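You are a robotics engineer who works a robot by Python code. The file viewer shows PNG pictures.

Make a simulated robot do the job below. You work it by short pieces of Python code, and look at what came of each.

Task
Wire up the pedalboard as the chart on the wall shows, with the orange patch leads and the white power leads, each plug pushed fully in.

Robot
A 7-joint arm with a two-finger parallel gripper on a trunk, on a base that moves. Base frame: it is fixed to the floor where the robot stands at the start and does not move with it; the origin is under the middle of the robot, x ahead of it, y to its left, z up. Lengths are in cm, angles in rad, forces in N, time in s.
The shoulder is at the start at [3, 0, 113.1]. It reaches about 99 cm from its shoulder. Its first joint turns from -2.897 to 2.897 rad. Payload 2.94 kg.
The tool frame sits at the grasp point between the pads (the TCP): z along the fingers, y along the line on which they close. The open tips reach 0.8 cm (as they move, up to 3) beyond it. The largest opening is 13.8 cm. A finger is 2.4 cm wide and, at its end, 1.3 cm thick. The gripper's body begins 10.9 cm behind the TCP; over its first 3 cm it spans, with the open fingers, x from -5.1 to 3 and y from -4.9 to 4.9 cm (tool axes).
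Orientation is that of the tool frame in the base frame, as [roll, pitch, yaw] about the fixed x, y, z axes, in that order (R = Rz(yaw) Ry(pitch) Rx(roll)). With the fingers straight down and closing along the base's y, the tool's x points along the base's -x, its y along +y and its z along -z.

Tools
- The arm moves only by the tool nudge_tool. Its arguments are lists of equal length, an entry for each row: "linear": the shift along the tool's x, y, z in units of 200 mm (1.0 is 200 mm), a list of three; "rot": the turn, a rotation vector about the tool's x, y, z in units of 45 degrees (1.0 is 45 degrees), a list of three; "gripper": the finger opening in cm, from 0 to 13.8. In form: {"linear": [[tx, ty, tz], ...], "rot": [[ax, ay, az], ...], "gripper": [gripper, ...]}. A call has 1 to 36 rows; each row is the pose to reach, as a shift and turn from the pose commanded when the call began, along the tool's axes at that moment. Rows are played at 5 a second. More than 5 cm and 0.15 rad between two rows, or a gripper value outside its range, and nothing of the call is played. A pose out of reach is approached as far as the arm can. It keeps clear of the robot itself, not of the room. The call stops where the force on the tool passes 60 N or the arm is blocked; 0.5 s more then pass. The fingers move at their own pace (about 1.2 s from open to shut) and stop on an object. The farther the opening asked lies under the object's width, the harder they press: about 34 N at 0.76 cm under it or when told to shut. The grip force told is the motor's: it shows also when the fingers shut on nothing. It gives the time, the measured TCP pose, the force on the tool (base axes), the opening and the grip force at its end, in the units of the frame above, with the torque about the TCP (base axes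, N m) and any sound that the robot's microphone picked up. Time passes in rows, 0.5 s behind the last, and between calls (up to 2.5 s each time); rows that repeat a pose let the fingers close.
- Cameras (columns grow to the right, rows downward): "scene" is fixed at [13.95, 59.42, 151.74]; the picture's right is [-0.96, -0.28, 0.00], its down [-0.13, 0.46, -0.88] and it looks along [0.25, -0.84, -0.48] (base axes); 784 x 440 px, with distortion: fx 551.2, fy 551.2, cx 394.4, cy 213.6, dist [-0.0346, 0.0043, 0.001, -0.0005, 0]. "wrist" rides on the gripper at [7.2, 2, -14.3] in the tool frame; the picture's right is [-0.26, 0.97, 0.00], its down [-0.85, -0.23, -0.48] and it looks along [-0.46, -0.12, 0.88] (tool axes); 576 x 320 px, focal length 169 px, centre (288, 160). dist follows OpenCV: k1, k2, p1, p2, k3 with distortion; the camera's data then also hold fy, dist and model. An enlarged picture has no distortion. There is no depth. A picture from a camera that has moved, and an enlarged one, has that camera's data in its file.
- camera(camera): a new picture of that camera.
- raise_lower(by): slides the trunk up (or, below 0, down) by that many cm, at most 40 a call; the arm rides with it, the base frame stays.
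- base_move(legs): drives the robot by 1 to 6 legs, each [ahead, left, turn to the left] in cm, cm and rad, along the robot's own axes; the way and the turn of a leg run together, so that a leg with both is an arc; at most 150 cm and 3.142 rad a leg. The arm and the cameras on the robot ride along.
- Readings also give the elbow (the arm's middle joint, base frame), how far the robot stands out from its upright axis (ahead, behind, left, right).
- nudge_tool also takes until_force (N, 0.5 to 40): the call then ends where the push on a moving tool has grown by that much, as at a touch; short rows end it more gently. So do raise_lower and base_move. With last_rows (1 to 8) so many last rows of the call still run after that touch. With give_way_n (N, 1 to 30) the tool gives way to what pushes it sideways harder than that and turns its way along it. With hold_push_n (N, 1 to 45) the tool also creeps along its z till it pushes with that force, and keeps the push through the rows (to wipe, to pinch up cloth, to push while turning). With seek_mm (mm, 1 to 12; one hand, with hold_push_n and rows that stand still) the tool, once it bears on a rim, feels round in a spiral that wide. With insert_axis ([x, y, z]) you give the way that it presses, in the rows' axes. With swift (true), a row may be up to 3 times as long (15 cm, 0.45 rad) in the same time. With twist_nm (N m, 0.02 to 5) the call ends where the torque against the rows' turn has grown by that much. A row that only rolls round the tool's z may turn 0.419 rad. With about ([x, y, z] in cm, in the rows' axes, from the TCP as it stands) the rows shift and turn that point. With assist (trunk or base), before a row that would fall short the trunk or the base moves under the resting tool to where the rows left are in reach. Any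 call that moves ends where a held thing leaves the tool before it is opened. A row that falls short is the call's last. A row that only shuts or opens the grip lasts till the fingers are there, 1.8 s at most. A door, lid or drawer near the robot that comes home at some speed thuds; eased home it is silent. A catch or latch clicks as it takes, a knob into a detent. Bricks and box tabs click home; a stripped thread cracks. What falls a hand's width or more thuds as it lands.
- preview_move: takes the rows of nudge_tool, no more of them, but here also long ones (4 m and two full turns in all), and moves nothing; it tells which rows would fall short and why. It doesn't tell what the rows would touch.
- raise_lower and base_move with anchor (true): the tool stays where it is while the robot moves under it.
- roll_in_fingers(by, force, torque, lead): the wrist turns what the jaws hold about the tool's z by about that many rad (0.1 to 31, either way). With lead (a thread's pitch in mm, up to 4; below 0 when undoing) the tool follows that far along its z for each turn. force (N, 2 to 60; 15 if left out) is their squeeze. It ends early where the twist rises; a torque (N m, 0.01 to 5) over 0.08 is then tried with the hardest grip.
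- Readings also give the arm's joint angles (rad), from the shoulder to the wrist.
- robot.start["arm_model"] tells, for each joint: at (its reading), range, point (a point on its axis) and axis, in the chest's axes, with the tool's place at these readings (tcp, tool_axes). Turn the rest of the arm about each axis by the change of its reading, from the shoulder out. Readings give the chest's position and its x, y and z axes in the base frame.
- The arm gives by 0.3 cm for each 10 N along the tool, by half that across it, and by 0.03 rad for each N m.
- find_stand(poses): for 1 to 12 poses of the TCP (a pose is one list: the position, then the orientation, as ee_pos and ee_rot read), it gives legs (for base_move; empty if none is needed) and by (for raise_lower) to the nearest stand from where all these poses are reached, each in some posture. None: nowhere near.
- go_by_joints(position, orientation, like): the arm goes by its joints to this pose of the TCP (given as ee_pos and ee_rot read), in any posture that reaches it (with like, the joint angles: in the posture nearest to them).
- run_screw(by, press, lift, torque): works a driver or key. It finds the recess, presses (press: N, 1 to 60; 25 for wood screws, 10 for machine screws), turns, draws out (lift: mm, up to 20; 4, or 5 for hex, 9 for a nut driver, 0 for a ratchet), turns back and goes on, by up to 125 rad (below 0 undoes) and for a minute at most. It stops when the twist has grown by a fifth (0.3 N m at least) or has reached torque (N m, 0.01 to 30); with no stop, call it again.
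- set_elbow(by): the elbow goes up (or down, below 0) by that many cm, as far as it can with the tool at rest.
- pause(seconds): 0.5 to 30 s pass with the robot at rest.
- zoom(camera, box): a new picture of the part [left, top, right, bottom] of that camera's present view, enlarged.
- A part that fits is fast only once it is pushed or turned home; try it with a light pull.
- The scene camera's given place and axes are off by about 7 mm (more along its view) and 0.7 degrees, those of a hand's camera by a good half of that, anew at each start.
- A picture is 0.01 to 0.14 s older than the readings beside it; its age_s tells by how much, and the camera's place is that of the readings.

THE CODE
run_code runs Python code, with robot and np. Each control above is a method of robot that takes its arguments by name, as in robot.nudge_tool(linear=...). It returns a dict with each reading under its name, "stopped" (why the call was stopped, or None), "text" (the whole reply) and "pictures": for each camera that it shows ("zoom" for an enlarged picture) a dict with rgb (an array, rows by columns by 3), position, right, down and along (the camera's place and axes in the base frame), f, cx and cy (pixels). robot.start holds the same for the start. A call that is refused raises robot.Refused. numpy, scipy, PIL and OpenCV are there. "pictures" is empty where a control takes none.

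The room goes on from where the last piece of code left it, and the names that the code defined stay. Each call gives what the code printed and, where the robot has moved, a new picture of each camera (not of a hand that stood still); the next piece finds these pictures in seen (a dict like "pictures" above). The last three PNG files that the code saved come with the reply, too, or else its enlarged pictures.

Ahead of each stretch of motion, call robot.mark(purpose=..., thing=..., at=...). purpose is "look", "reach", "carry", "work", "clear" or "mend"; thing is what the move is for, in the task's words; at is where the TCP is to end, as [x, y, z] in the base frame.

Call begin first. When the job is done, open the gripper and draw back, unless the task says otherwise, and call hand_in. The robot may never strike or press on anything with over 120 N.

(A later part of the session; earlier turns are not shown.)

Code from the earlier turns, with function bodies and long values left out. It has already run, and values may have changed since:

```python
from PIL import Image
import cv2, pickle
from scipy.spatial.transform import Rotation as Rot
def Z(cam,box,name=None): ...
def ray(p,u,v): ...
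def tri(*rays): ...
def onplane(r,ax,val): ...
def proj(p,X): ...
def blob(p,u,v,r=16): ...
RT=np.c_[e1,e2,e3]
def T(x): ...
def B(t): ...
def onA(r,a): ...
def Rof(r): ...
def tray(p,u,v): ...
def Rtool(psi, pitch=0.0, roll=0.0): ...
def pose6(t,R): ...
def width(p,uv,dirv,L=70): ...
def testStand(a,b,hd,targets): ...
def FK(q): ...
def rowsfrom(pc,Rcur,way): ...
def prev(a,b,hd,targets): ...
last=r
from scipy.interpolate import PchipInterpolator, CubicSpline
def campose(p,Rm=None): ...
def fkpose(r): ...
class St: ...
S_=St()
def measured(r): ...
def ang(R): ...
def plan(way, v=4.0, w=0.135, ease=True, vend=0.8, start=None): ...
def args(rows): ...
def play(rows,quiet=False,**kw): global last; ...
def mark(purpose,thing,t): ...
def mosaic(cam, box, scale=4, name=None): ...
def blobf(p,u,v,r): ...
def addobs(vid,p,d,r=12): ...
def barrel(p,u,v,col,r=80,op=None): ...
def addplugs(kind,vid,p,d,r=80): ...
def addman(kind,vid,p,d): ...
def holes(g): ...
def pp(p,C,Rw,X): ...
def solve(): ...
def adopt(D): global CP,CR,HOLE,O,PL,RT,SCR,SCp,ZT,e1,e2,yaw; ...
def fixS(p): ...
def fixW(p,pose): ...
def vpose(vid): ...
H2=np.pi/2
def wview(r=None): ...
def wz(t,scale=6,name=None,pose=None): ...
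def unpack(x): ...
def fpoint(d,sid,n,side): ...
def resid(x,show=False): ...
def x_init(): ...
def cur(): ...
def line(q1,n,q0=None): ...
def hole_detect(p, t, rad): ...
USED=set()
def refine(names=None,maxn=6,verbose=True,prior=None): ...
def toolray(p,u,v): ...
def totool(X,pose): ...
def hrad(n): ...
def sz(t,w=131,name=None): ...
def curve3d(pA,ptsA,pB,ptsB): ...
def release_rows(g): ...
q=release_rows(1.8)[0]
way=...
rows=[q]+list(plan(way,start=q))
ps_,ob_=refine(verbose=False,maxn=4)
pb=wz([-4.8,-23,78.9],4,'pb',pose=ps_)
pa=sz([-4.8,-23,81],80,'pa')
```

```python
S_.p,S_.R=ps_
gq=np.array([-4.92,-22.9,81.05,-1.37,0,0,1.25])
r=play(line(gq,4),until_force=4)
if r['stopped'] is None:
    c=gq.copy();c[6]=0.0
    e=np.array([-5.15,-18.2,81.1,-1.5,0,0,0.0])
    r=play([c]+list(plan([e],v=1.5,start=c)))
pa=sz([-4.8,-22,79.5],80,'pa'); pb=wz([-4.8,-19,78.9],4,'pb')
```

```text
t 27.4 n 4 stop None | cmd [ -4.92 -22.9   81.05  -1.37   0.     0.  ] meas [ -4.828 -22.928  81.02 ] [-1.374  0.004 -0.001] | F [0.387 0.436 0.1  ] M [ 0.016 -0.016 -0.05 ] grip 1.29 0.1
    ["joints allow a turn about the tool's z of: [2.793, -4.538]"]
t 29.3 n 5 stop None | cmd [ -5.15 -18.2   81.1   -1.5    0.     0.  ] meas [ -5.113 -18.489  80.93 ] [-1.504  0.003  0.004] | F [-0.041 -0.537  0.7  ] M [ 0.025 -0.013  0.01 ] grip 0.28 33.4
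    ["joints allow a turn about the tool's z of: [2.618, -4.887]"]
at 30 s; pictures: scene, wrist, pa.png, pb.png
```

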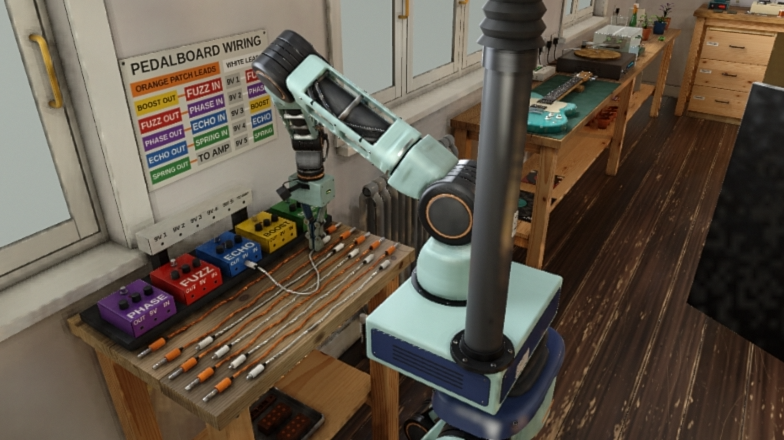

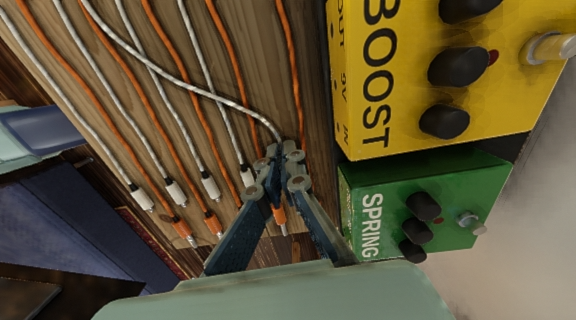

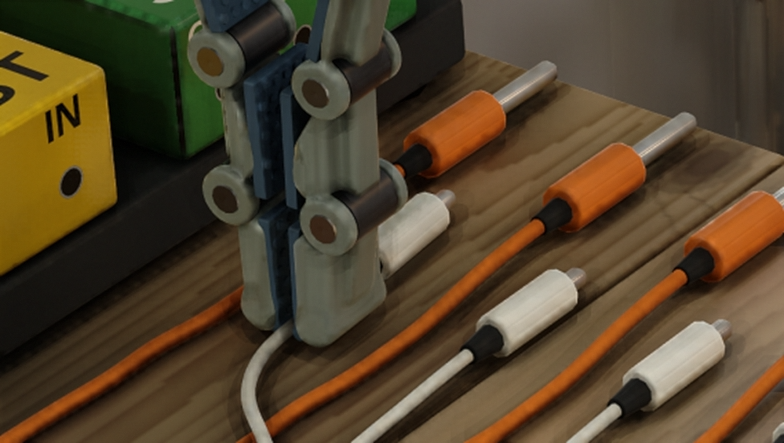

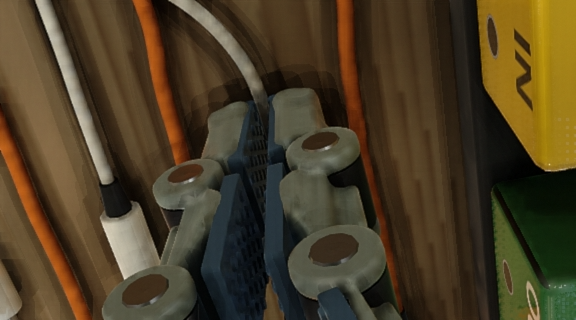

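```python
print('tip',T(onplane(ray(pa,451,197),2,ZT+0.6)),'shoulder',T(onplane(ray(pa,430,211),2,ZT+0.6)))
mark('reach','white power lead',[-4.95,-21.8,81.05])
q=cur();q[6]=1.75
e=q.copy();e[1]-=1.0;e[0]+=0.05
r=play([q]+line(e,2,q))
pa=sz([-4.8,-22,79.5],80,'pa'); pb=wz([-4.8,-21,78.9],6,'pb')
```

```text
tip [ -4.632 -24.602  78.901] shoulder [ -4.627 -23.725  78.901]
t 30.9 n 3 stop None | cmd [ -5.1 -19.2  81.1  -1.5   0.    0. ] meas [ -5.054 -19.477  81.07 ] [-1.503  0.004  0.002] | F [ 0.245 -0.447 -0.4  ] M [-0.029 -0.009  0.   ] grip 1.81 0.0
    ["joints allow a turn about the tool's z of: [2.618, -4.887]"]
at 31 s; pictures: scene, wrist, pa.png, pb.png
```

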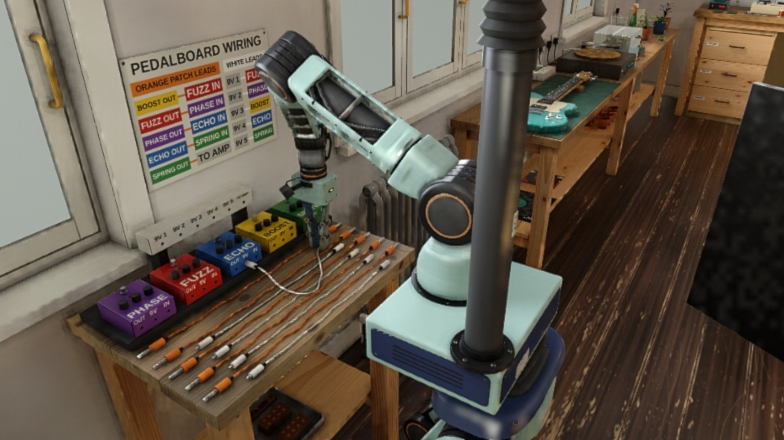

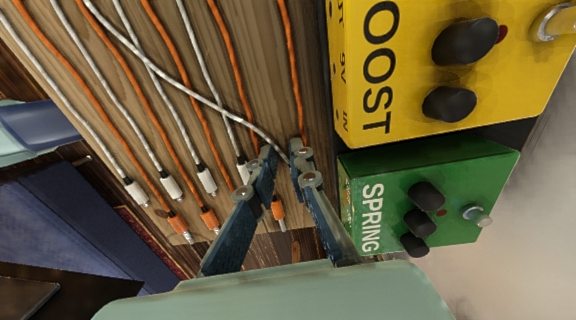

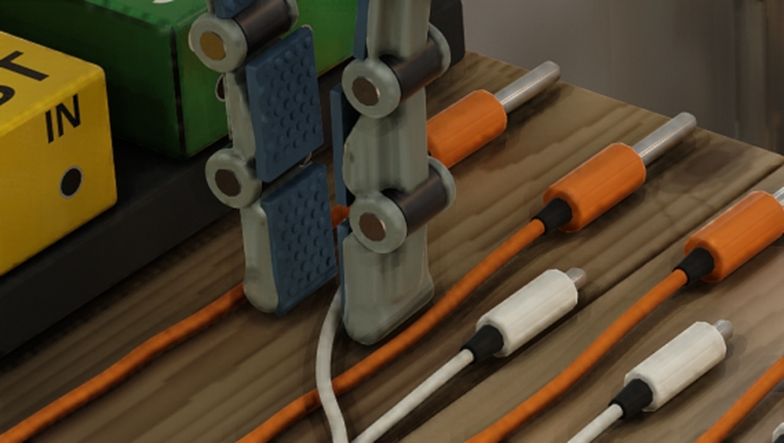

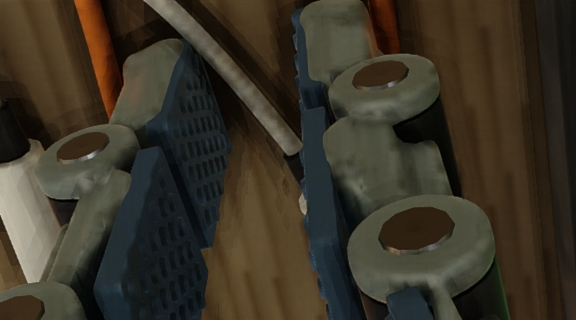

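```python
for uv in [(155,0),(200,38),(250,93),(293,153),(305,195)]:
    X=onplane(ray(pb,*uv),2,78.88); print(T(X),totool(X,measured(last)))
pb=wz([-4,-24,78.9],5,'pb')
```

```text
[ -6.455 -17.386  78.88 ] [ 2.191 -1.259  2.179]
[ -5.863 -18.229  78.88 ] [ 1.309 -0.726  2.184]
[ -5.234 -19.454  78.88 ] [ 0.044 -0.182  2.19 ]
[ -4.716 -20.833  78.88 ] [-1.367  0.242  2.196]
[ -4.672 -21.785  78.88 ] [-2.319  0.221  2.2  ]
at 31 s; pictures: pb.png
```

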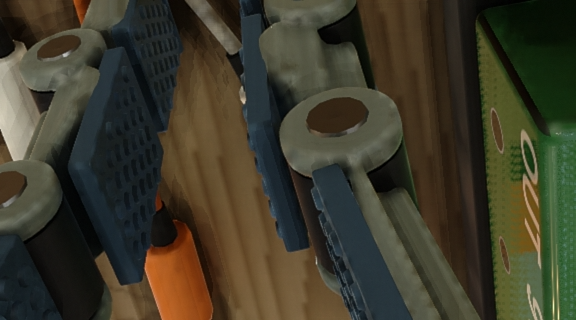

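```python
S_.p,S_.R=measured(last)
rows=[np.array(x) for x in [(-4.85,-20.0,81.45,-1.42,0,0,1.8),(-4.45,-21.0,81.48,-1.32,0,0,1.8),(-4.27,-22.0,81.48,-1.3,0,0,1.8),(-4.22,-22.6,81.45,-1.3,0,0,1.8),(-4.6,-22.65,81.35,-1.42,0,0,1.5),(-4.9,-22.7,81.15,-1.5,0,0,1.5),(-4.9,-22.7,81.06,-1.5,0,0,1.5)]]
r=play(rows,until_force=4)
pa=sz([-4.8,-23,79.5],80,'pa'); pb=wz([-4.8,-22,78.9],6,'pb')
```

```text
t 33.9 n 7 stop stopped in row 7: the force on the tool changed by as much as was asked; the commanded pose now lies on the row's line, as far along as the tool got | cmd [ -4.9  -22.7   81.06  -1.5    0.     0.  ] meas [ -4.89  -22.665  81.29 ] [-1.501  0.002  0.002] | F [-0.196 -0.376  1.8  ] M [-0.025  0.013  0.01 ] grip 1.51 0.2
    ["joints allow a turn about the tool's z of: [2.618, -4.712]", "stopped in row 7: the force on the tool changed by as much as was asked; the commanded pose now lies on the row's line, as far along as the tool got"]
at 34 s; pictures: scene, wrist, pa.png, pb.png
```

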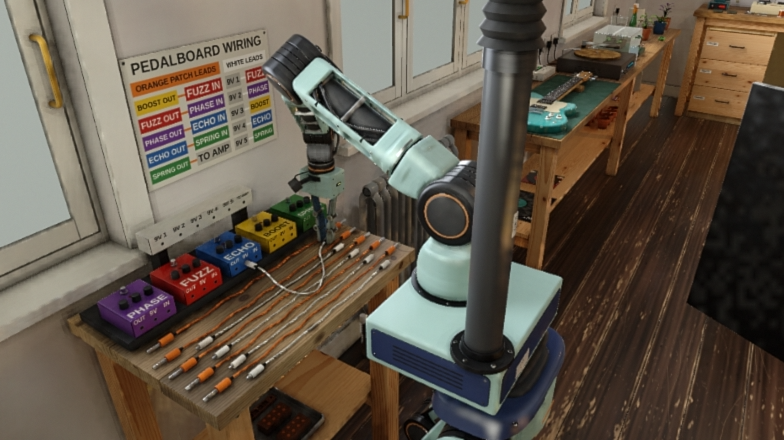

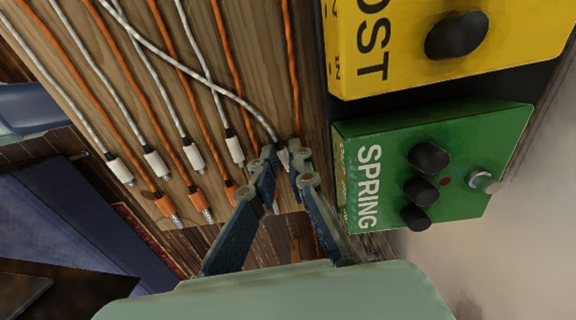

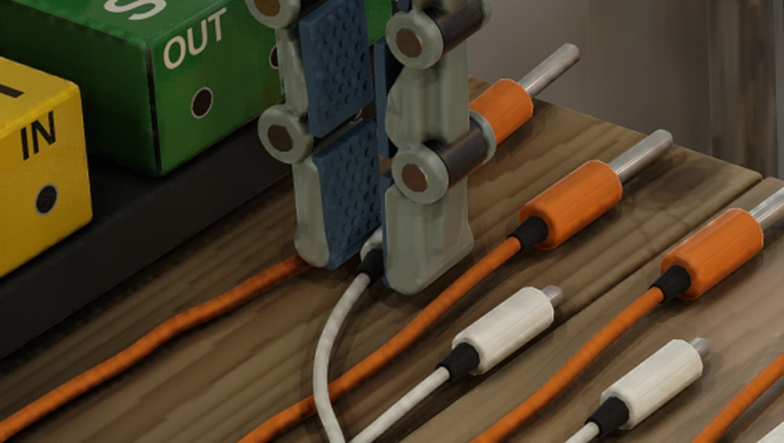

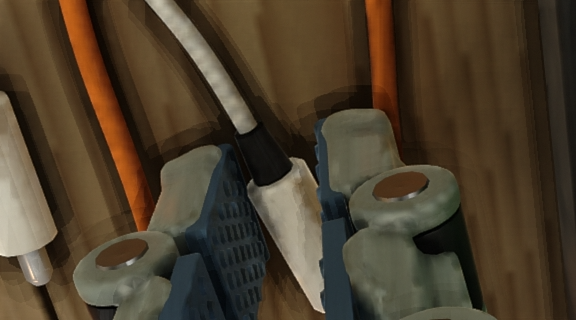

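```python
for uv in [(378,0),(381,60),(386,110),(390,140),(75,0),(110,120),(142,220)]:
    X=onplane(ray(pb,*uv),2,ZT+0.25); print(T(X),totool(X,measured(last)))
print('boot end',totool(onplane(ray(pb,247,131),2,78.9),measured(last)))
print('O1R tip',T(onplane(ray(pa,574,51),2,ZT+0.7)),'shoulder',T(onplane(ray(pa,518,95),2,ZT+0.7)))
print([T(onplane(ray(pa,*uv),2,ZT+0.25)) for uv in [(295,264),(250,287),(200,312),(100,374)]])
pc_=sz([-2.7,27,79],80,'pc')
print(T(onplane(ray(pc_,392,221),2,ZT+0.7)))
```

```text
[ -2.716 -19.522  78.551] [2.989 2.383 2.737]
[ -2.842 -20.569  78.551] [1.953 2.185 2.738]
[ -2.909 -21.499  78.551] [1.03  2.053 2.74 ]
[ -2.933 -22.083  78.551] [0.449 1.989 2.741]
[ -7.741 -18.524  78.551] [ 4.335 -2.559  2.726]
[ -7.794 -20.726  78.551] [ 2.143 -2.766  2.73 ]
[ -7.791 -22.785  78.551] [ 0.088 -2.906  2.734]
boot end [ 1.426 -0.392  2.387]
O1R tip [ -2.513 -33.783  79.001] shoulder [ -2.762 -30.925  79.001]
[array([ -2.967, -21.129,  78.551]), array([ -2.736, -19.588,  78.551]), array([ -2.466, -17.922,  78.551]), array([ -2.327, -14.232,  78.551])]
[-2.631 27.358 79.001]
at 34 s; pictures: pc.png
```

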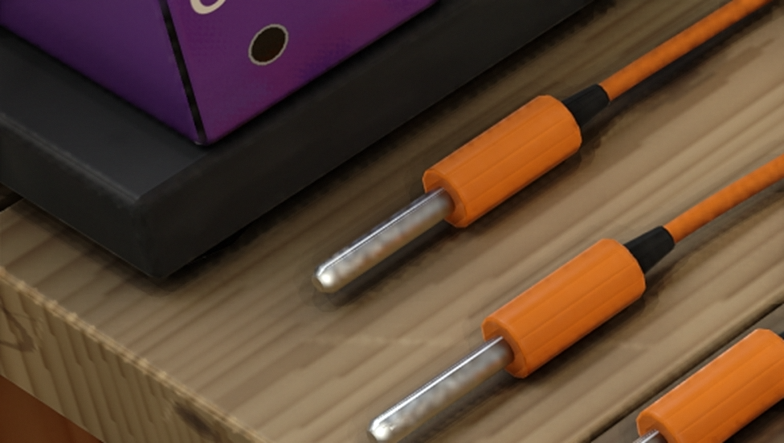

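```python
rows=[np.array(x) for x in [(-4.95,-22.68,81.7,-1.5,0,0,1.5),(-5.3,-23.05,81.6,-1.52,0,0,1.5),(-5.32,-23.1,81.25,-1.52,0,0,1.5),(-5.32,-23.1,81.06,-1.52,0,0,1.5)]]
r=play(rows,until_force=4)
if r['stopped'] is None:
    c=rows[-1].copy();c[6]=0; r=play([c])
pa=sz([-4.8,-23,79.5],80,'pa'); pb=wz([-4.8,-22,78.9],6,'pb')
```

```text
t 35.0 n 4 stop None | cmd [ -5.32 -23.1   81.06  -1.52   0.     0.  ] meas [ -5.39  -23.074  80.89 ] [-1.518 -0.006 -0.002] | F [-0.919 -0.079 -0.1  ] M [ 0.003 -0.01   0.01 ] grip 1.51 0.3
    ["joints allow a turn about the tool's z of: [2.618, -4.712]"]
t 36.1 n 1 stop None | cmd [ -5.32 -23.1   81.06  -1.52   0.     0.  ] meas [ -5.355 -23.052  80.91 ] [-1.518 -0.006 -0.002] | F [-0.18   0.572 -0.9  ] M [ 0.01   0.003 -0.01 ] grip 1.17 30.2
    ['mean force: [-0.01, -0.02, 0.21]', "joints allow a turn about the tool's z of: [2.618, -4.712]"]
at 36 s; pictures: scene, wrist, pa.png, pb.png
```

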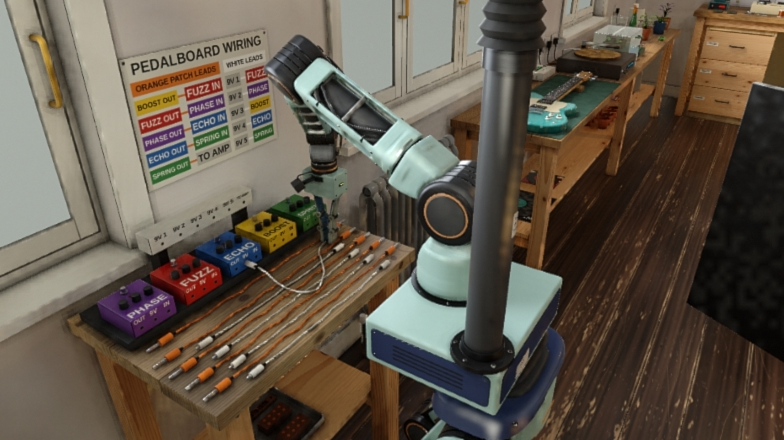

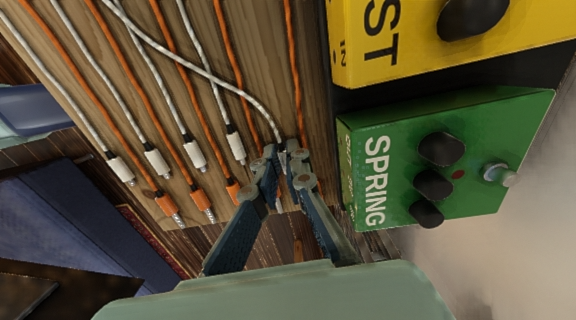

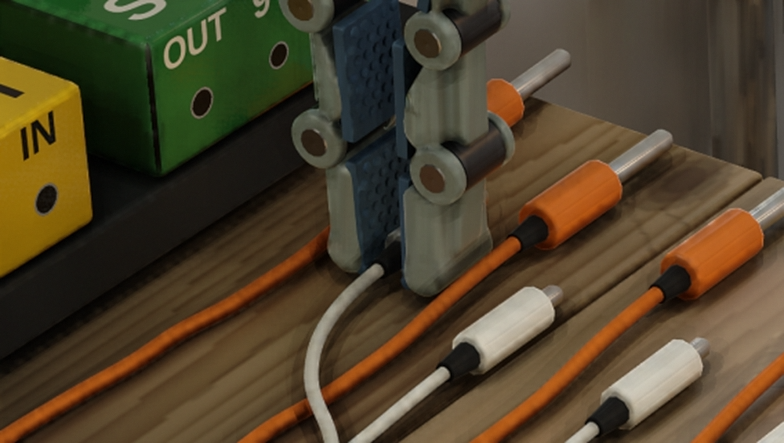

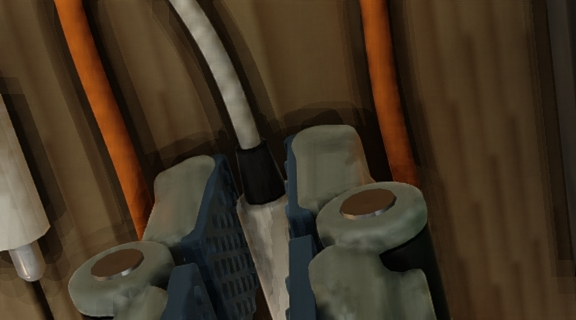

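```python
Xb,err=tri(ray(pb,251,147),ray(pa,378,270)); print('boot',T(Xb),totool(Xb,measured(last)),err)
print(onplane(toolray(pb,251,147),2,2.1),onplane(toolray(pb,251,147),1,0))
xb=onplane(toolray(pb,251,147),2,2.1)[0]
XS=3.72-xb; ZP=2.1; print(XS)
h=HOLE['9V4']; print(h)
tq=[h[0]-XS-0.95-0.8,h[1],h[2]+ZP,0,0,0,0]
mark('carry','white power lead to 9V 4',[h[0]-XS,h[1],h[2]+ZP])
rows=plan([(-5.5,-22.6,84.5,-1.48,0,0,0),(-4.5,-17,90.5,-0.95,0,0,0),(1.0,-7.5,92.6,-0.3,0,0,0),(5.8,-2.7,tq[2]+0.1,0,0,0,0),tq],v=3.5)
print(robot.preview_move(**args(rows))['text'])
r=play(rows)
ps_,ob_=refine()
pa=sz(h+[-3,0,0],80,'pa'); pb=wz(h+[-5,0,0],4,'pb',pose=ps_)
```

```text
boot [ -5.406 -21.638  78.911] [1.403 0.028 2.007] [0.005518972791323088, 0.005518972791319467]
[1.362 0.009 2.1  ] [1.342 0.    2.153]
2.358015891123825
[12.303 -2.403 89.558]
every row is in reach
t 39.6 n 15 stop None | cmd [ 8.195 -2.403 91.658  0.     0.     0.   ] meas [ 8.22  -2.284 91.65 ] [-0.002 -0.     0.006] | F [ 0.788 -0.172 -0.6  ] M [ 0.016 -0.016  0.01 ] grip 1.17 30.7
    ["joints allow a turn about the tool's z of: [3.665, -3.316]"]
   9V4 no [-0.05  1.03  1.61] [-0.137  0.256]
   9V3 ok [0.75 0.98 0.19] [-0.004  0.032]
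   9V5 no [-0.01  1.03  1.65] [-0.49  -0.297]
   9V2 ok [0.74 0.99 0.18] [0.    0.032]
   AMP ok [0.59 0.99 0.21] [0.013 0.027]
   9V1 ok [0.72 0.99 0.26] [0.013 0.029]
refined [ 8.191 -2.274 91.639] [-0.002 -0.     0.005] shift [-0.028  0.01  -0.011] n 4 res 0.4 sd [0.012 0.014 0.015]
at 40 s; pictures: scene, wrist, pa.png, pb.png
```

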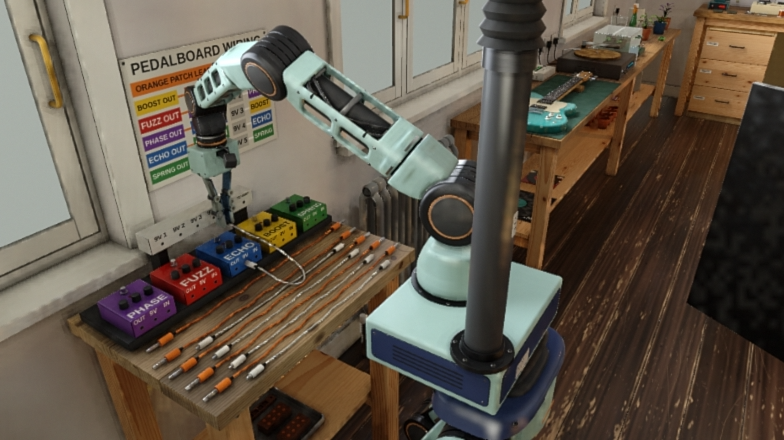

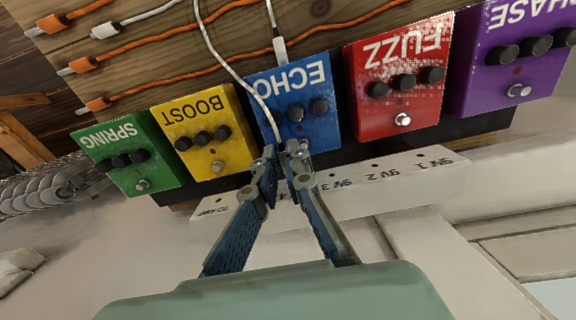

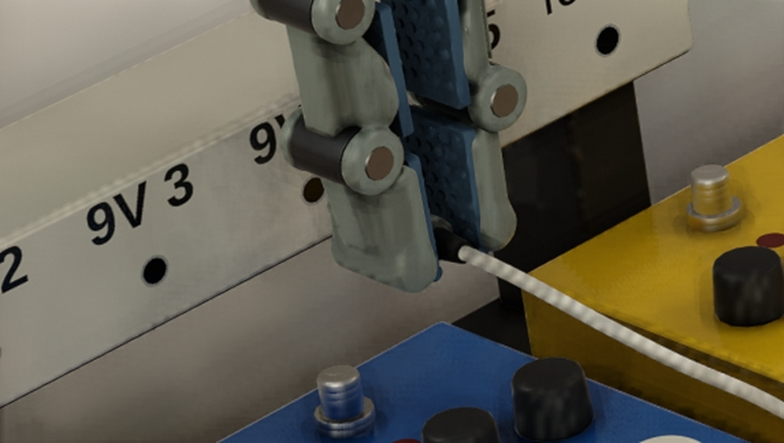

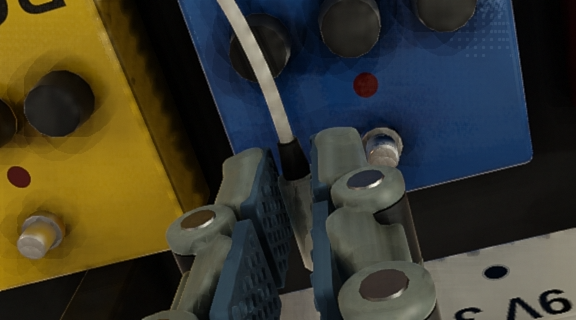

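```python
Xb,err=tri(ray(pb,288.5,141),ray(pa,464,253)); bt=totool(Xb,ps_); print('boot',bt,err)
def insert(name,ps,xb,zp,yp=0.,over=0.7,pull=0.17,uf=26,psi=0.,pitch=0.):
    h=HOLE[name]; white='9V' in name; Lb=3.74 if white else LBO; pin=0.95 if white else 2.95
    S_.p,S_.R=ps; q0=cur(); a1=h[0]-(Lb-xb); z=h[2]+zp; b=h[1]-yp
    mark('work',('white' if white else 'orange')+' plug into '+name,[a1,b,z])
    st_=[]; a=q0[0]; at=a1-pin
    st_+=list(np.linspace(a,at-0.1,max(2,int(np.ceil((at-0.1-a)/0.4)))+1)[1:])
    st_+=list(np.linspace(at-0.1,a1+over,int(np.ceil((pin+0.1+over)/0.42))+1)[1:])
    st_+=[a1+over]*2+[a1+over/2-pull/2,a1-pull,a1-pull,a1-pull]
    rows=[np.array([x,b,z,psi,pitch,0,S_.g]) for x in st_]
    r=play(rows,until_force=uf); print('expected TCP a',a1); return r
LBO=4.0
r=insert('9V4',ps_,bt[0],bt[2])
ps_,ob_=refine(verbose=False,maxn=4)
pa=sz(h+[-3,0,0],80,'pa')
```

```text
boot [1.387 0.041 2.094] [0.0071259705876270145, 0.007125970587633594]
t 42.3 n 13 stop None | cmd [ 9.78  -2.403 91.653  0.     0.     0.   ] meas [ 9.902 -2.467 91.57 ] [ 0.01   0.006 -0.001] | F [ 3.505  1.522 -1.2  ] M [ 0.006 -0.019  0.08 ] grip 1.17 30.5
    ['mean force: [2.78, 0.2, -0.81]', "joints allow a turn about the tool's z of: [3.491, -3.316]", 'heard: snap']
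expected TCP a 9.949601366998362
refined [ 9.934 -2.447 91.636] [ 0.009  0.006 -0.001] shift [0.031 0.02  0.066] n 4 res 0.7 sd [0.012 0.012 0.016]
at 42 s; pictures: scene, wrist, pa.png
```

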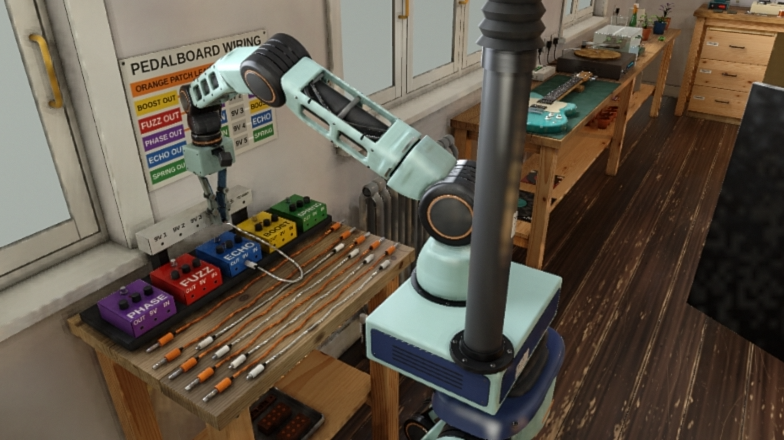

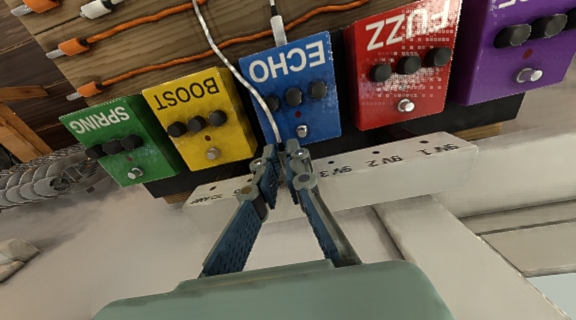

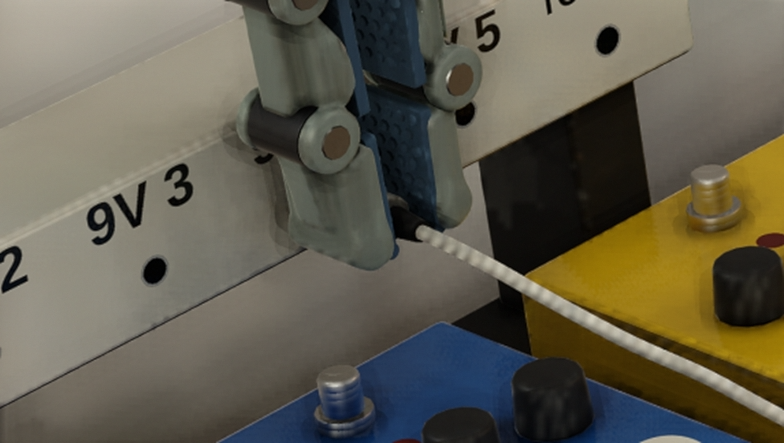

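```python
USED.add('9V4')
DIM={'w':dict(r=0.6,L=2.8,pin=0.95,pr=0.275,boot=0.97),'o':dict(r=0.7,L=2.97,pin=2.95,pr=0.32,boot=1.0)}
def plugpts(kind,c,d):
    # c: barrel centre (base frame), d: unit axis toward the pin
    m=DIM[kind]; u=np.cross(d,[0,0,1.]);u/=np.linalg.norm(u);v=np.cross(u,d); th=np.linspace(0,2*np.pi,24,endpoint=False)
    ring=lambda s,r:c+s*d+r*(np.outer(np.cos(th),u)+np.outer(np.sin(th),v))
    h=m['L']/2
    return [np.vstack([ring(-h,m['r']),ring(h,m['r'])]),np.vstack([ring(-h,m['r']*0.68),ring(-h-m['boot'],m['r']*0.42)]),np.vstack([ring(h,m['pr']),ring(h+m['pin'],m['pr']*0.8)])]
def overlay(p,items,name):
    im=p['rgb'].copy()
    for kind,c,d in items:
        for P_ in plugpts(kind,c,d):
            uv=proj(p,P_)-0.5; hull=cv2.convexHull((uv*16).astype(np.int32)); cv2.polylines(im,[hull],True,(0,255,0),1,cv2.LINE_AA,4)
    Image.fromarray(im).save(name+'.png')
def dirv(psi,pitch=0.): return RT@np.array([np.cos(psi)*np.cos(pitch),np.sin(psi)*np.cos(pitch),np.sin(pitch)])
def onplug(n): return ('w' if n[0]=='W' else 'o',B(PL[n]),dirv(H2 if n[2]=='L' else -H2))
S_.p,S_.R=ps_
mark('clear','white power lead',[8.5,-2,95])
q=cur();q[6]=1.8
t=PL['W2L']
way=[(q[0]-0.5,q[1],q[2]+2.6,0,0,0,1.8),(2,5,95,0.45,0,0,1.7),(-7,16.5,90.5,1.25,0,0,1.7),(t[0],t[1]-0.45,83.9,H2,0,0,1.7)]
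rows=[q]+list(plan(way,start=q))
mark('reach','white power lead',[t[0],t[1]-0.45,81.05])
r=play(rows)
ps_,ob_=refine(verbose=False,maxn=4)
pb=wz(t,5,pose=ps_); overlay(pb,[onplug('W2L'),onplug('W3L')],'pb')
pa=sz([-3,-4,84],180,'pa')
```

```text
t 46.1 n 16 stop None | cmd [-9.976 20.709 83.9    1.571  0.     0.   ] meas [-10.072  20.782  84.08 ] [ 1.561 -0.005  0.003] | F [ 0.698  0.115 -0.4  ] M [ 0.016 -0.016  0.   ] grip 1.75 0.0
    ["joints allow a turn about the tool's z of: [5.061, -2.618]"]
refined [-10.073  20.882  84.007] [ 1.562 -0.005  0.003] shift [-0.001  0.1   -0.073] n 4 res 0.4 sd [0.021 0.017 0.03 ]
at 46 s; pictures: scene, wrist, pb.png, pa.png
```

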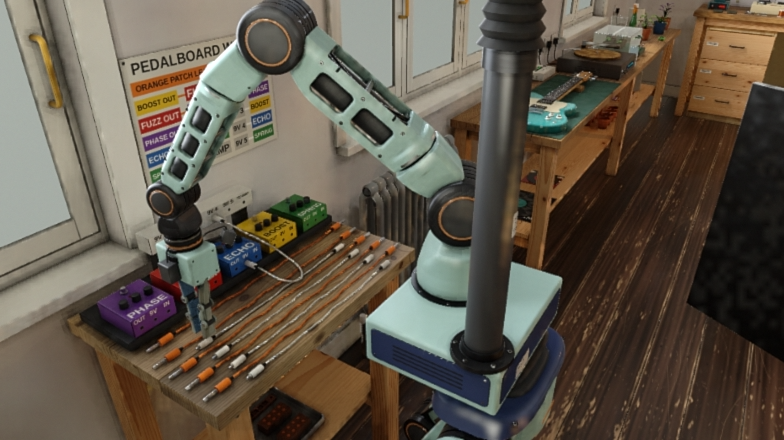

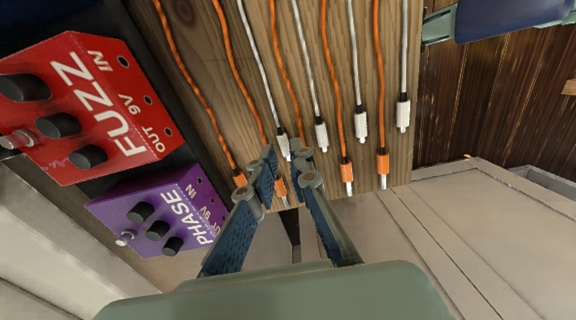

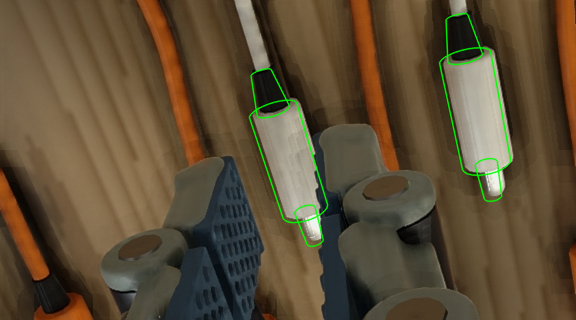

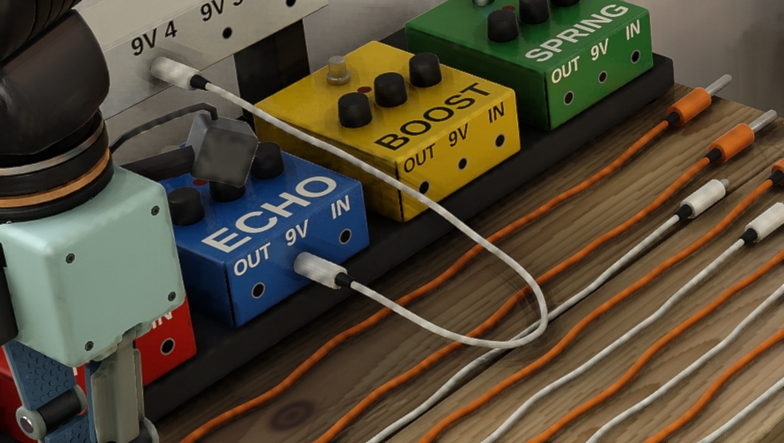

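```python
def grab(c,psi,kind='w',back=0.45,g=None,dz=0.,roll=0.,uf=4):
    c=np.array(c,float); d=np.array([np.cos(psi),np.sin(psi)])
    g=S_.g if g is None else g
    gq=np.array([c[0]-back*d[0],c[1]-back*d[1],ZT+2.76+dz,psi,0,roll,g])
    q0=cur(); q1=gq.copy(); q1[2]=gq[2]+min(1.6,(q0[2]-gq[2])*0.6)
    r=play(line(q1,2)+line(gq,4,q1),until_force=uf)
    if r['stopped'] is not None: return False
    c=gq.copy();c[6]=0; r=play([c],quiet=True); print('grip',r['grip_width'],r['grasp_force'],'F',np.array(r['ft_force'])@RT)
    return abs(r['grip_width']-(1.18 if kind=='w' else 1.38))<0.12
def preq(name,xb=1.9,zp=2.15,gap=0.8):
    h=HOLE[name]; white='9V' in name
    return np.array([h[0]-((3.74 if white else LBO)-xb)-(0.95 if white else 2.95)-gap,h[1],h[2]+zp,0,0,0,0])
def inhand(name,kind='w',xb=1.9,zp=2.15,maxn=5):
    global ps_,pa,pb
    ps_,ob_=refine(verbose=False,maxn=maxn)
    Xb=ps_[0]+ps_[1]@np.array([xb,0,zp]); m=DIM[kind]
    it=[(kind,Xb-ps_[1][:,0]*(m['boot']+m['L']/2),-ps_[1][:,0])]
    pa=sz(T(Xb),66); pb=wz(T(Xb),6,pose=ps_)
    print('pred scene',proj(pa,Xb),'wrist',proj(pb,Xb))
    overlay(pa,it,'pa'); overlay(pb,it,'pb')
def bootpos(uvw,uvs):
    Xb,err=tri(ray(pb,*uvw),ray(pa,*uvs)); bt=totool(Xb,ps_); print('boot in tool',bt,'miss',round(err[0],3)); return bt
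S_.p,S_.R=ps_
if grab(PL['W2L'],H2):
    tq=preq('FUZZ 9V'); mark('carry','white power lead to FUZZ 9V',tq+[1.7,0,0,0,0,0,0])
    r=play(plan([(-9.9,20.5,83.3,H2-0.12,0,0,0),(-8.8,18,85.2,0.9,0,0,0),(-7,13.8,85.1,0.25,0,0,0),(-5.3,12.25,tq[2],0,0,0,0),tq],v=3.5))
    inhand('FUZZ 9V')
```

```text
t 47.9 n 6 stop None | cmd [-9.976 20.709 81.061  1.571  0.     0.   ] meas [-9.768 20.583 81.04 ] [1.569 0.005 0.006] | F [-0.03   0.095  0.1  ] M [ 0.044 -0.039  0.   ] grip 1.75 0.0
    ["joints allow a turn about the tool's z of: [5.061, -2.618]"]
grip 1.22 33.6 F [ 1.175  0.265 -0.3  ]
t 52.1 n 14 stop None | cmd [-3.59  12.192 84.612  0.     0.     0.   ] meas [-3.509 12.111 84.57 ] [ 0.007 -0.006  0.005] | F [-0.172 -0.788  0.4  ] M [ 0.037 -0.051 -0.02 ] grip 1.22 34.0
    ["joints allow a turn about the tool's z of: [3.665, -4.014]"]
refined [-3.551 12.077 84.59 ] [ 0.005 -0.006  0.005] shift [-0.043 -0.034  0.02 ] n 5 res 0.3 sd [0.01  0.013 0.013]
pred scene [399.328 218.606] wrist [289.7   159.935]
at 52 s; pictures: scene, wrist, pa.png, pb.png
```

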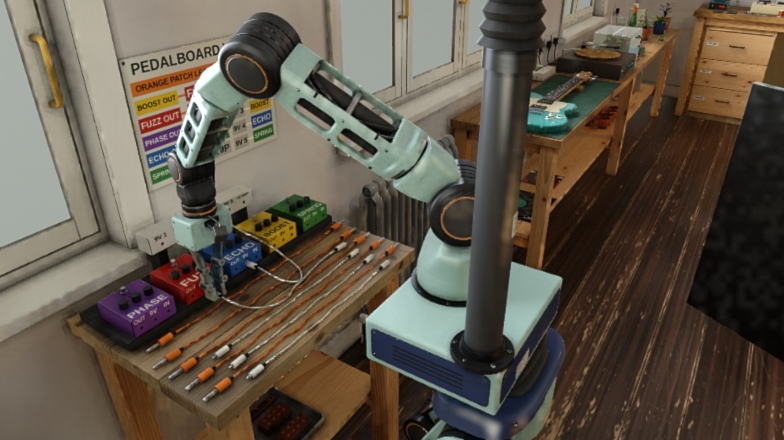

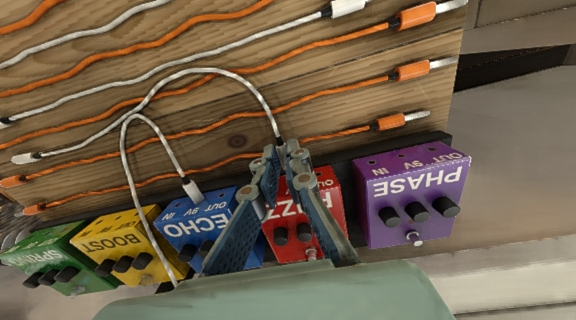

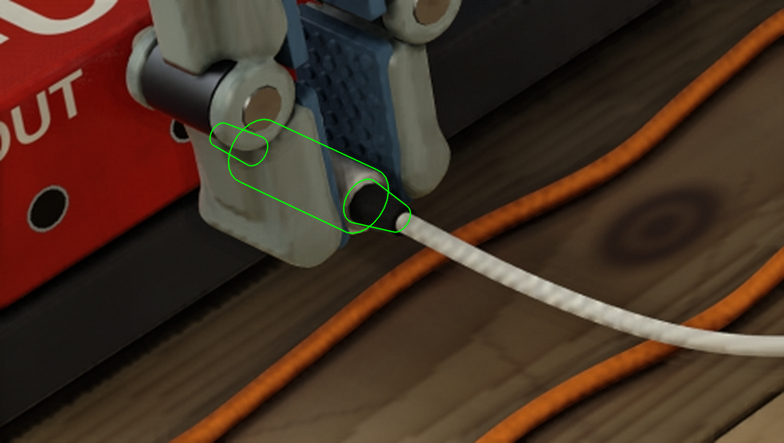

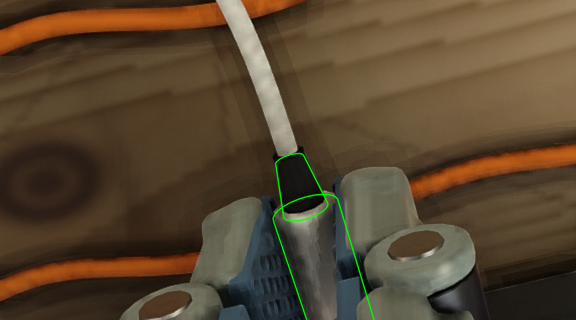

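```python
bt=bootpos((288,154),(402,221))
r=insert('FUZZ 9V',ps_,bt[0],bt[2])
ps_,ob_=refine(verbose=False,maxn=4)
pa=sz([-10,-21,78.9],90,'pa')
```

```text
boot in tool [2.002 0.012 2.153] miss 0.013
t 54.8 n 13 stop None | cmd [-1.908 12.192 84.614  0.     0.     0.   ] meas [-1.721 12.128 84.52 ] [-0.002  0.006 -0.001] | F [ 4.607 -0.648 -0.2  ] M [-0.014 -0.057 -0.02 ] grip 1.22 33.2
    ['mean force: [3.02, -1.92, 0.6]', "joints allow a turn about the tool's z of: [3.491, -4.014]", 'heard: snap']
expected TCP a -1.7383908304689855
refined [-1.738 12.185 84.577] [-0.003  0.006 -0.001] shift [-0.017  0.057  0.057] n 4 res 0.7 sd [0.011 0.012 0.015]
at 55 s; pictures: scene, wrist, pa.png
```

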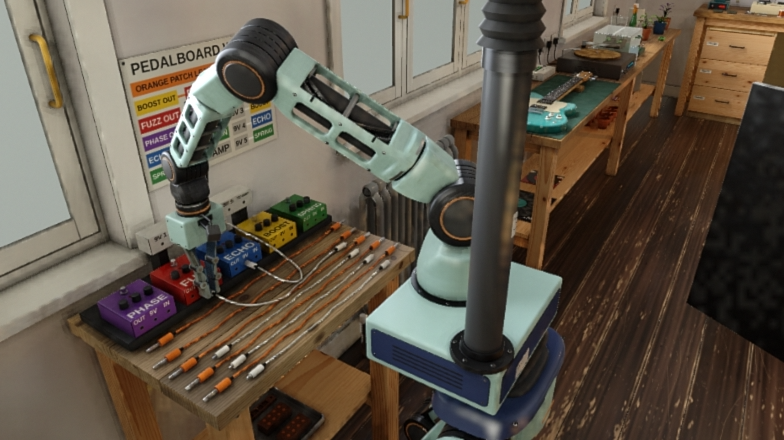

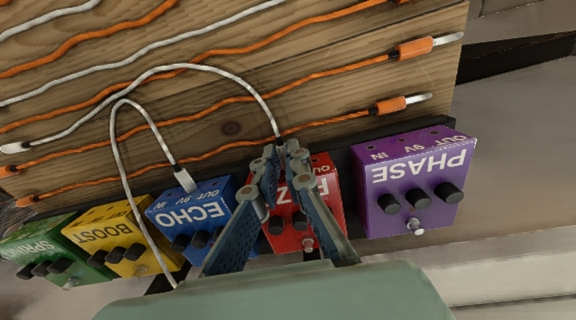

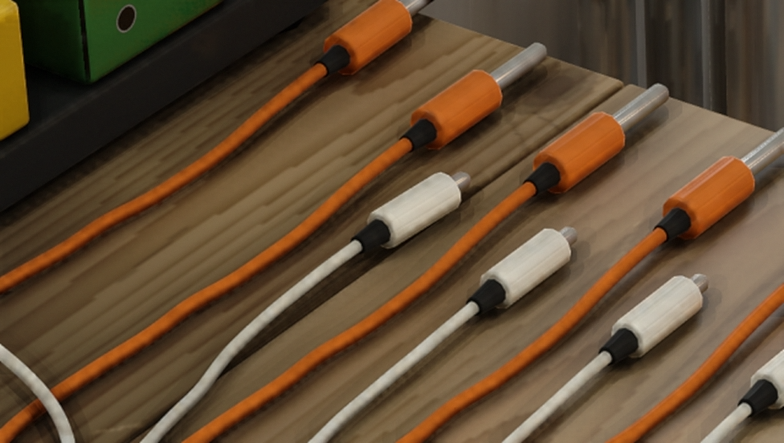

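```python
USED.add('FUZZ 9V')
def plugfrom(p,uvboot,uvtip,kind='w',z=None):
    m=DIM[kind]; z=ZT+m['r'] if z is None else z
    a=T(onplane(ray(p,*uvboot),2,z));b=T(onplane(ray(p,*uvtip),2,z)); d=b-a;L=np.linalg.norm(d);d/=L
    c=a+d*(m['boot']+m['L']/2); psi=np.arctan2(d[1],d[0]); print('plug',c,'psi',round(psi,3),'len',round(L,2)); return c,psi
def go_pregrasp(c,psi,via,kind='w',thing=None,g=None,gopen=None,back=0.45,up=2.85,view=True):
    global ps_,pb,pa
    g=g or (1.7 if kind=='w' else 2.1); S_.p,S_.R=ps_
    q=cur(); q[6]=gopen or (last['grip_width']+0.55)
    d=np.array([np.cos(psi),np.sin(psi)]); e=(c[0]-back*d[0],c[1]-back*d[1],ZT+2.76+up,psi,0,0,g)
    way=[(q[0]-0.4,q[1],q[2]+2.6,q[3],0,0,q[6])]+[tuple(v)+(0,0,g) for v in via]+[e]
    mark('reach',thing or ('white power lead' if kind=='w' else 'orange patch lead'),[e[0],e[1],ZT+2.76])
    r=play([q]+list(plan(way,start=q)))
    ps_,ob_=refine(verbose=False,maxn=3)
    pb=wz(c,4,pose=ps_); overlay(pb,[(kind,B(c),dirv(psi))],'pb')
c,psi=plugfrom(pa,(357,245),(466,178))
go_pregrasp(c,psi,[(-6,6,90.5,-0.35),(-9,-10,90.5,-1.1),(-9.8,-19,87,-1.45)])
```

```text
plug [-10.133 -21.806  78.901] psi -1.649 len 4.67
t 59.1 n 16 stop None | cmd [-10.098 -21.357  83.911  -1.649   0.      0.   ] meas [-10.23  -21.252  83.89 ] [-1.652  0.002  0.001] | F [ 0.15  -0.477 -0.1  ] M [-0.054  0.004 -0.03 ] grip 1.75 0.0
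    ["joints allow a turn about the tool's z of: [2.618, -5.061]"]
refined [-10.281 -21.341  83.969] [-1.652  0.002  0.001] shift [-0.051 -0.089  0.079] n 3 res 0.3 sd [0.013 0.015 0.031]
at 59 s; pictures: scene, wrist, pb.png
```

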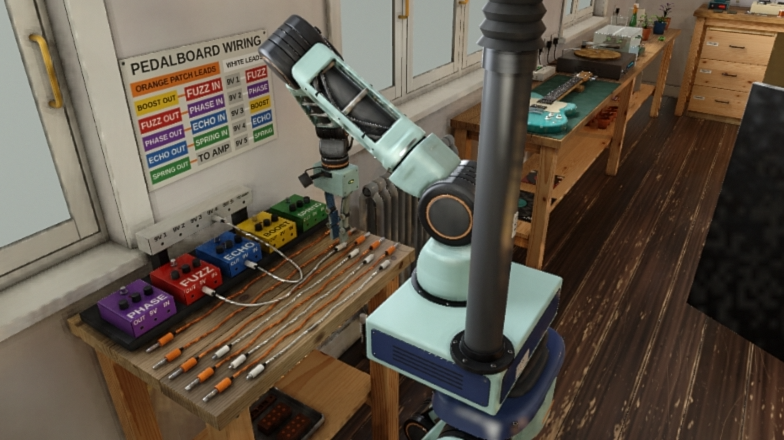

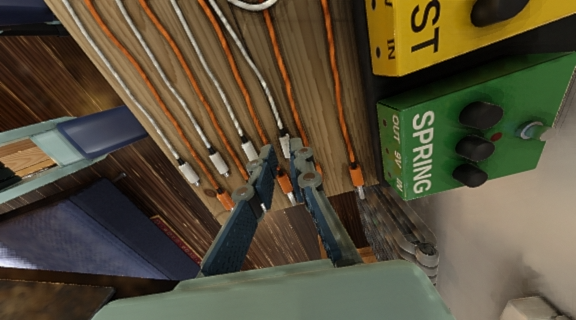

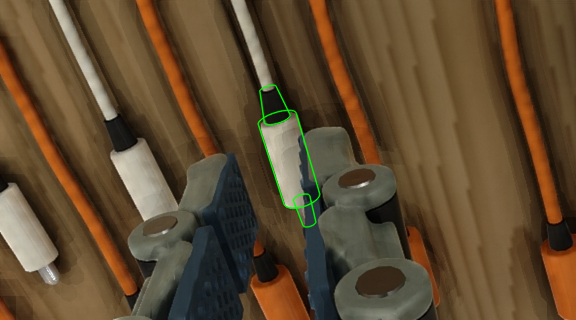

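```python
def onT(p,uvs,z): return np.array([T(onplane(ray(p,*uv),2,z)) for uv in uvs])
print(onT(pb,[(170,75),(192,120),(209,153),(258,252)],ZT+0.45))
print(onT(pb,[(335,60),(353,110),(369,163)],ZT+0.45))
```

```text
[[-12.539 -18.115  78.751]
 [-12.504 -19.617  78.751]
 [-12.452 -20.794  78.751]
 [-12.342 -24.686  78.751]]
[[ -7.826 -19.345  78.751]
 [ -7.797 -20.979  78.751]
 [ -7.855 -22.817  78.751]]
at 59 s; pictures: none, as the robot has not moved
```

```python
S_.p,S_.R=ps_
if grab([-10.14,-21.8,0],-1.61,g=1.6):
    tq=preq('9V1'); mark('carry','white power lead to 9V 1',tq+[1.7,0,0,0,0,0,0])
    r=play(plan([(-10.5,-21.1,83.3,-1.55,0,0,0),(-15,-14,86.5,-1.25,0,0,0),(-15.5,-4,89.5,-0.85,0,0,0),(-8,6,92.5,-0.35,0,0,0),(2,11.3,92.4,-0.05,0,0,0),(6.8,12,tq[2],0,0,0,0),tq],v=3.8))
    inhand('9V1')
```

```text
t 60.9 n 6 stop None | cmd [-10.122 -21.35   81.061  -1.61    0.      0.   ] meas [-10.    -21.483  80.9  ] [-1.605 -0.007 -0.006] | F [0.267 0.818 1.   ] M [-0.032 -0.031  0.01 ] grip 1.54 0.1
    ["joints allow a turn about the tool's z of: [2.793, -4.887]"]
grip 1.2 33.5 F [-0.005 -0.316  0.   ]
t 65.5 n 17 stop None | cmd [ 8.713 11.987 91.708  0.     0.     0.   ] meas [ 8.582 12.098 91.43 ] [ 0.006 -0.008  0.008] | F [ 1.159 -0.684 -0.1  ] M [ 0.016  0.016 -0.01 ] grip 1.2 33.4
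    ["joints allow a turn about the tool's z of: [3.316, -3.491]"]
refined [ 8.55  12.213 91.501] [ 0.005 -0.008  0.006] shift [-0.032  0.115  0.071] n 3 res 0.6 sd [0.037 0.035 0.052]
pred scene [405.083 219.566] wrist [289.7   159.935]
at 65 s; pictures: scene, wrist, pa.png, pb.png
```

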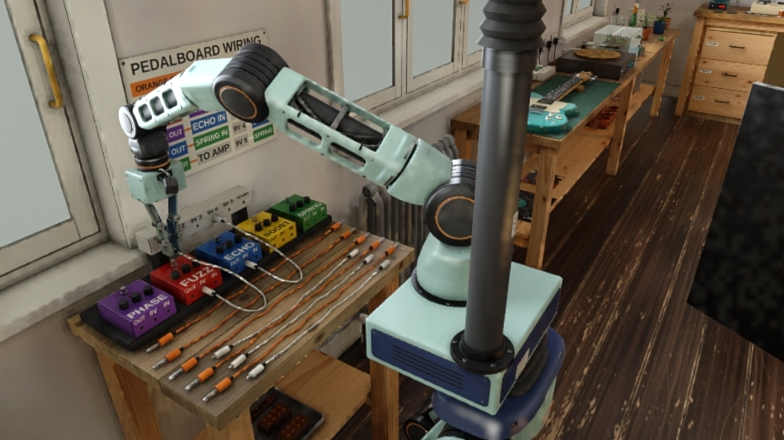

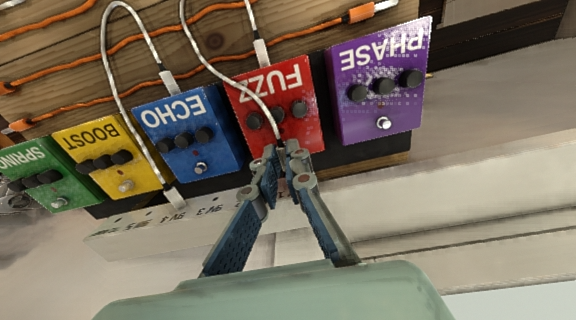

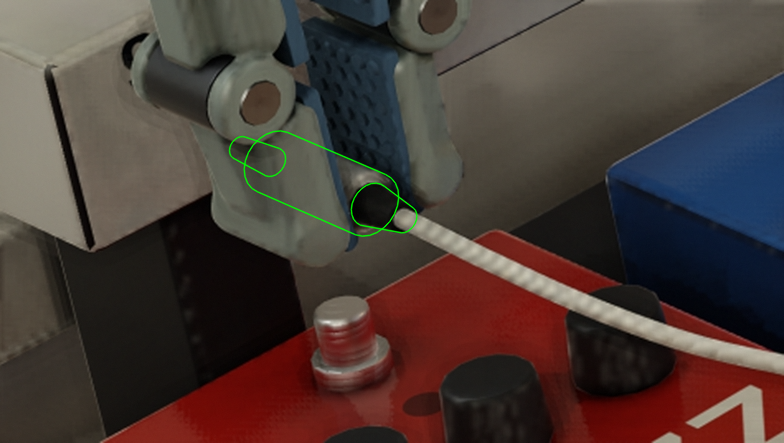

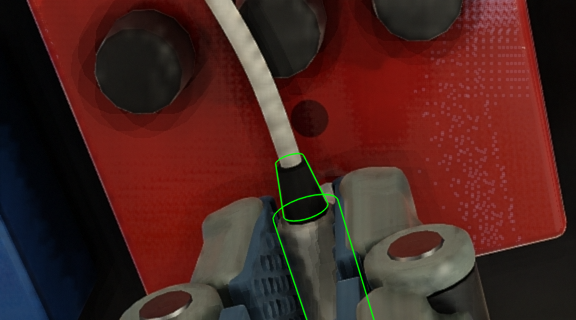

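```python
def sync(ps,gp=0.6,gr=0.3):
    S_.p=S_.p+gp*(ps[0]-S_.p)
    S_.R=Rot.from_rotvec(gr*Rot.from_matrix(ps[1]@S_.R.T).as_rotvec()).as_matrix()@S_.R
def insert(name,ps,xb,zp,yp=0.,over=0.7,pull=0.17,uf=26,psi=0.,pitch=0.,gp=0.75):
    h=HOLE[name]; white='9V' in name; Lb=3.74 if white else LBO; pin=0.95 if white else 2.95
    sync(ps,gp,0.4); q0=cur(); a1=h[0]-(Lb-xb); z=h[2]+zp; b=h[1]-yp
    mark('work',('white' if white else 'orange')+' plug into '+name,[a1,b,z])
    st_=[]; a=q0[0]; at=a1-pin
    st_+=list(np.linspace(a,at-0.1,max(2,int(np.ceil((at-0.1-a)/0.4)))+1)[1:])
    st_+=list(np.linspace(at-0.1,a1+over,int(np.ceil((pin+0.1+over)/0.42))+1)[1:])
    st_+=[a1+over]*2+[a1+over/2-pull/2,a1-pull,a1-pull,a1-pull]
    rows=[np.array([x,b,z,psi,pitch,0,S_.g]) for x in st_]
    r=play(rows,until_force=uf); print('expected TCP a',a1)
    if 'snap' in r['text']: USED.add(name)
    return r
bt=bootpos((291,163),(403,217))
r=insert('9V1',ps_,bt[0],bt[2],gp=0.85)
ps_,ob_=refine(verbose=False,maxn=4)
pa=sz([-14.7,-21,78.9],110,'pa')
```

```text
boot in tool [1.859 0.009 2.105] miss 0.004
t 68.2 n 13 stop None | cmd [10.252 11.987 91.663  0.     0.     0.   ] meas [10.471 11.926 91.7  ] [ 0.009  0.001 -0.001] | F [ 3.033  1.688 -2.5  ] M [ 0.057 -0.014  0.05 ] grip 1.17 33.9
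    ['mean force: [2.51, 0.68, -2.99]', "joints allow a turn about the tool's z of: [3.316, -3.316]", 'heard: snap']
expected TCP a 10.422269828501346
refined [10.37  11.973 91.672] [ 0.008  0.001 -0.001] shift [-0.101  0.047 -0.028] n 4 res 0.5 sd [0.027 0.021 0.042]
at 68 s; pictures: scene, wrist, pa.png
```

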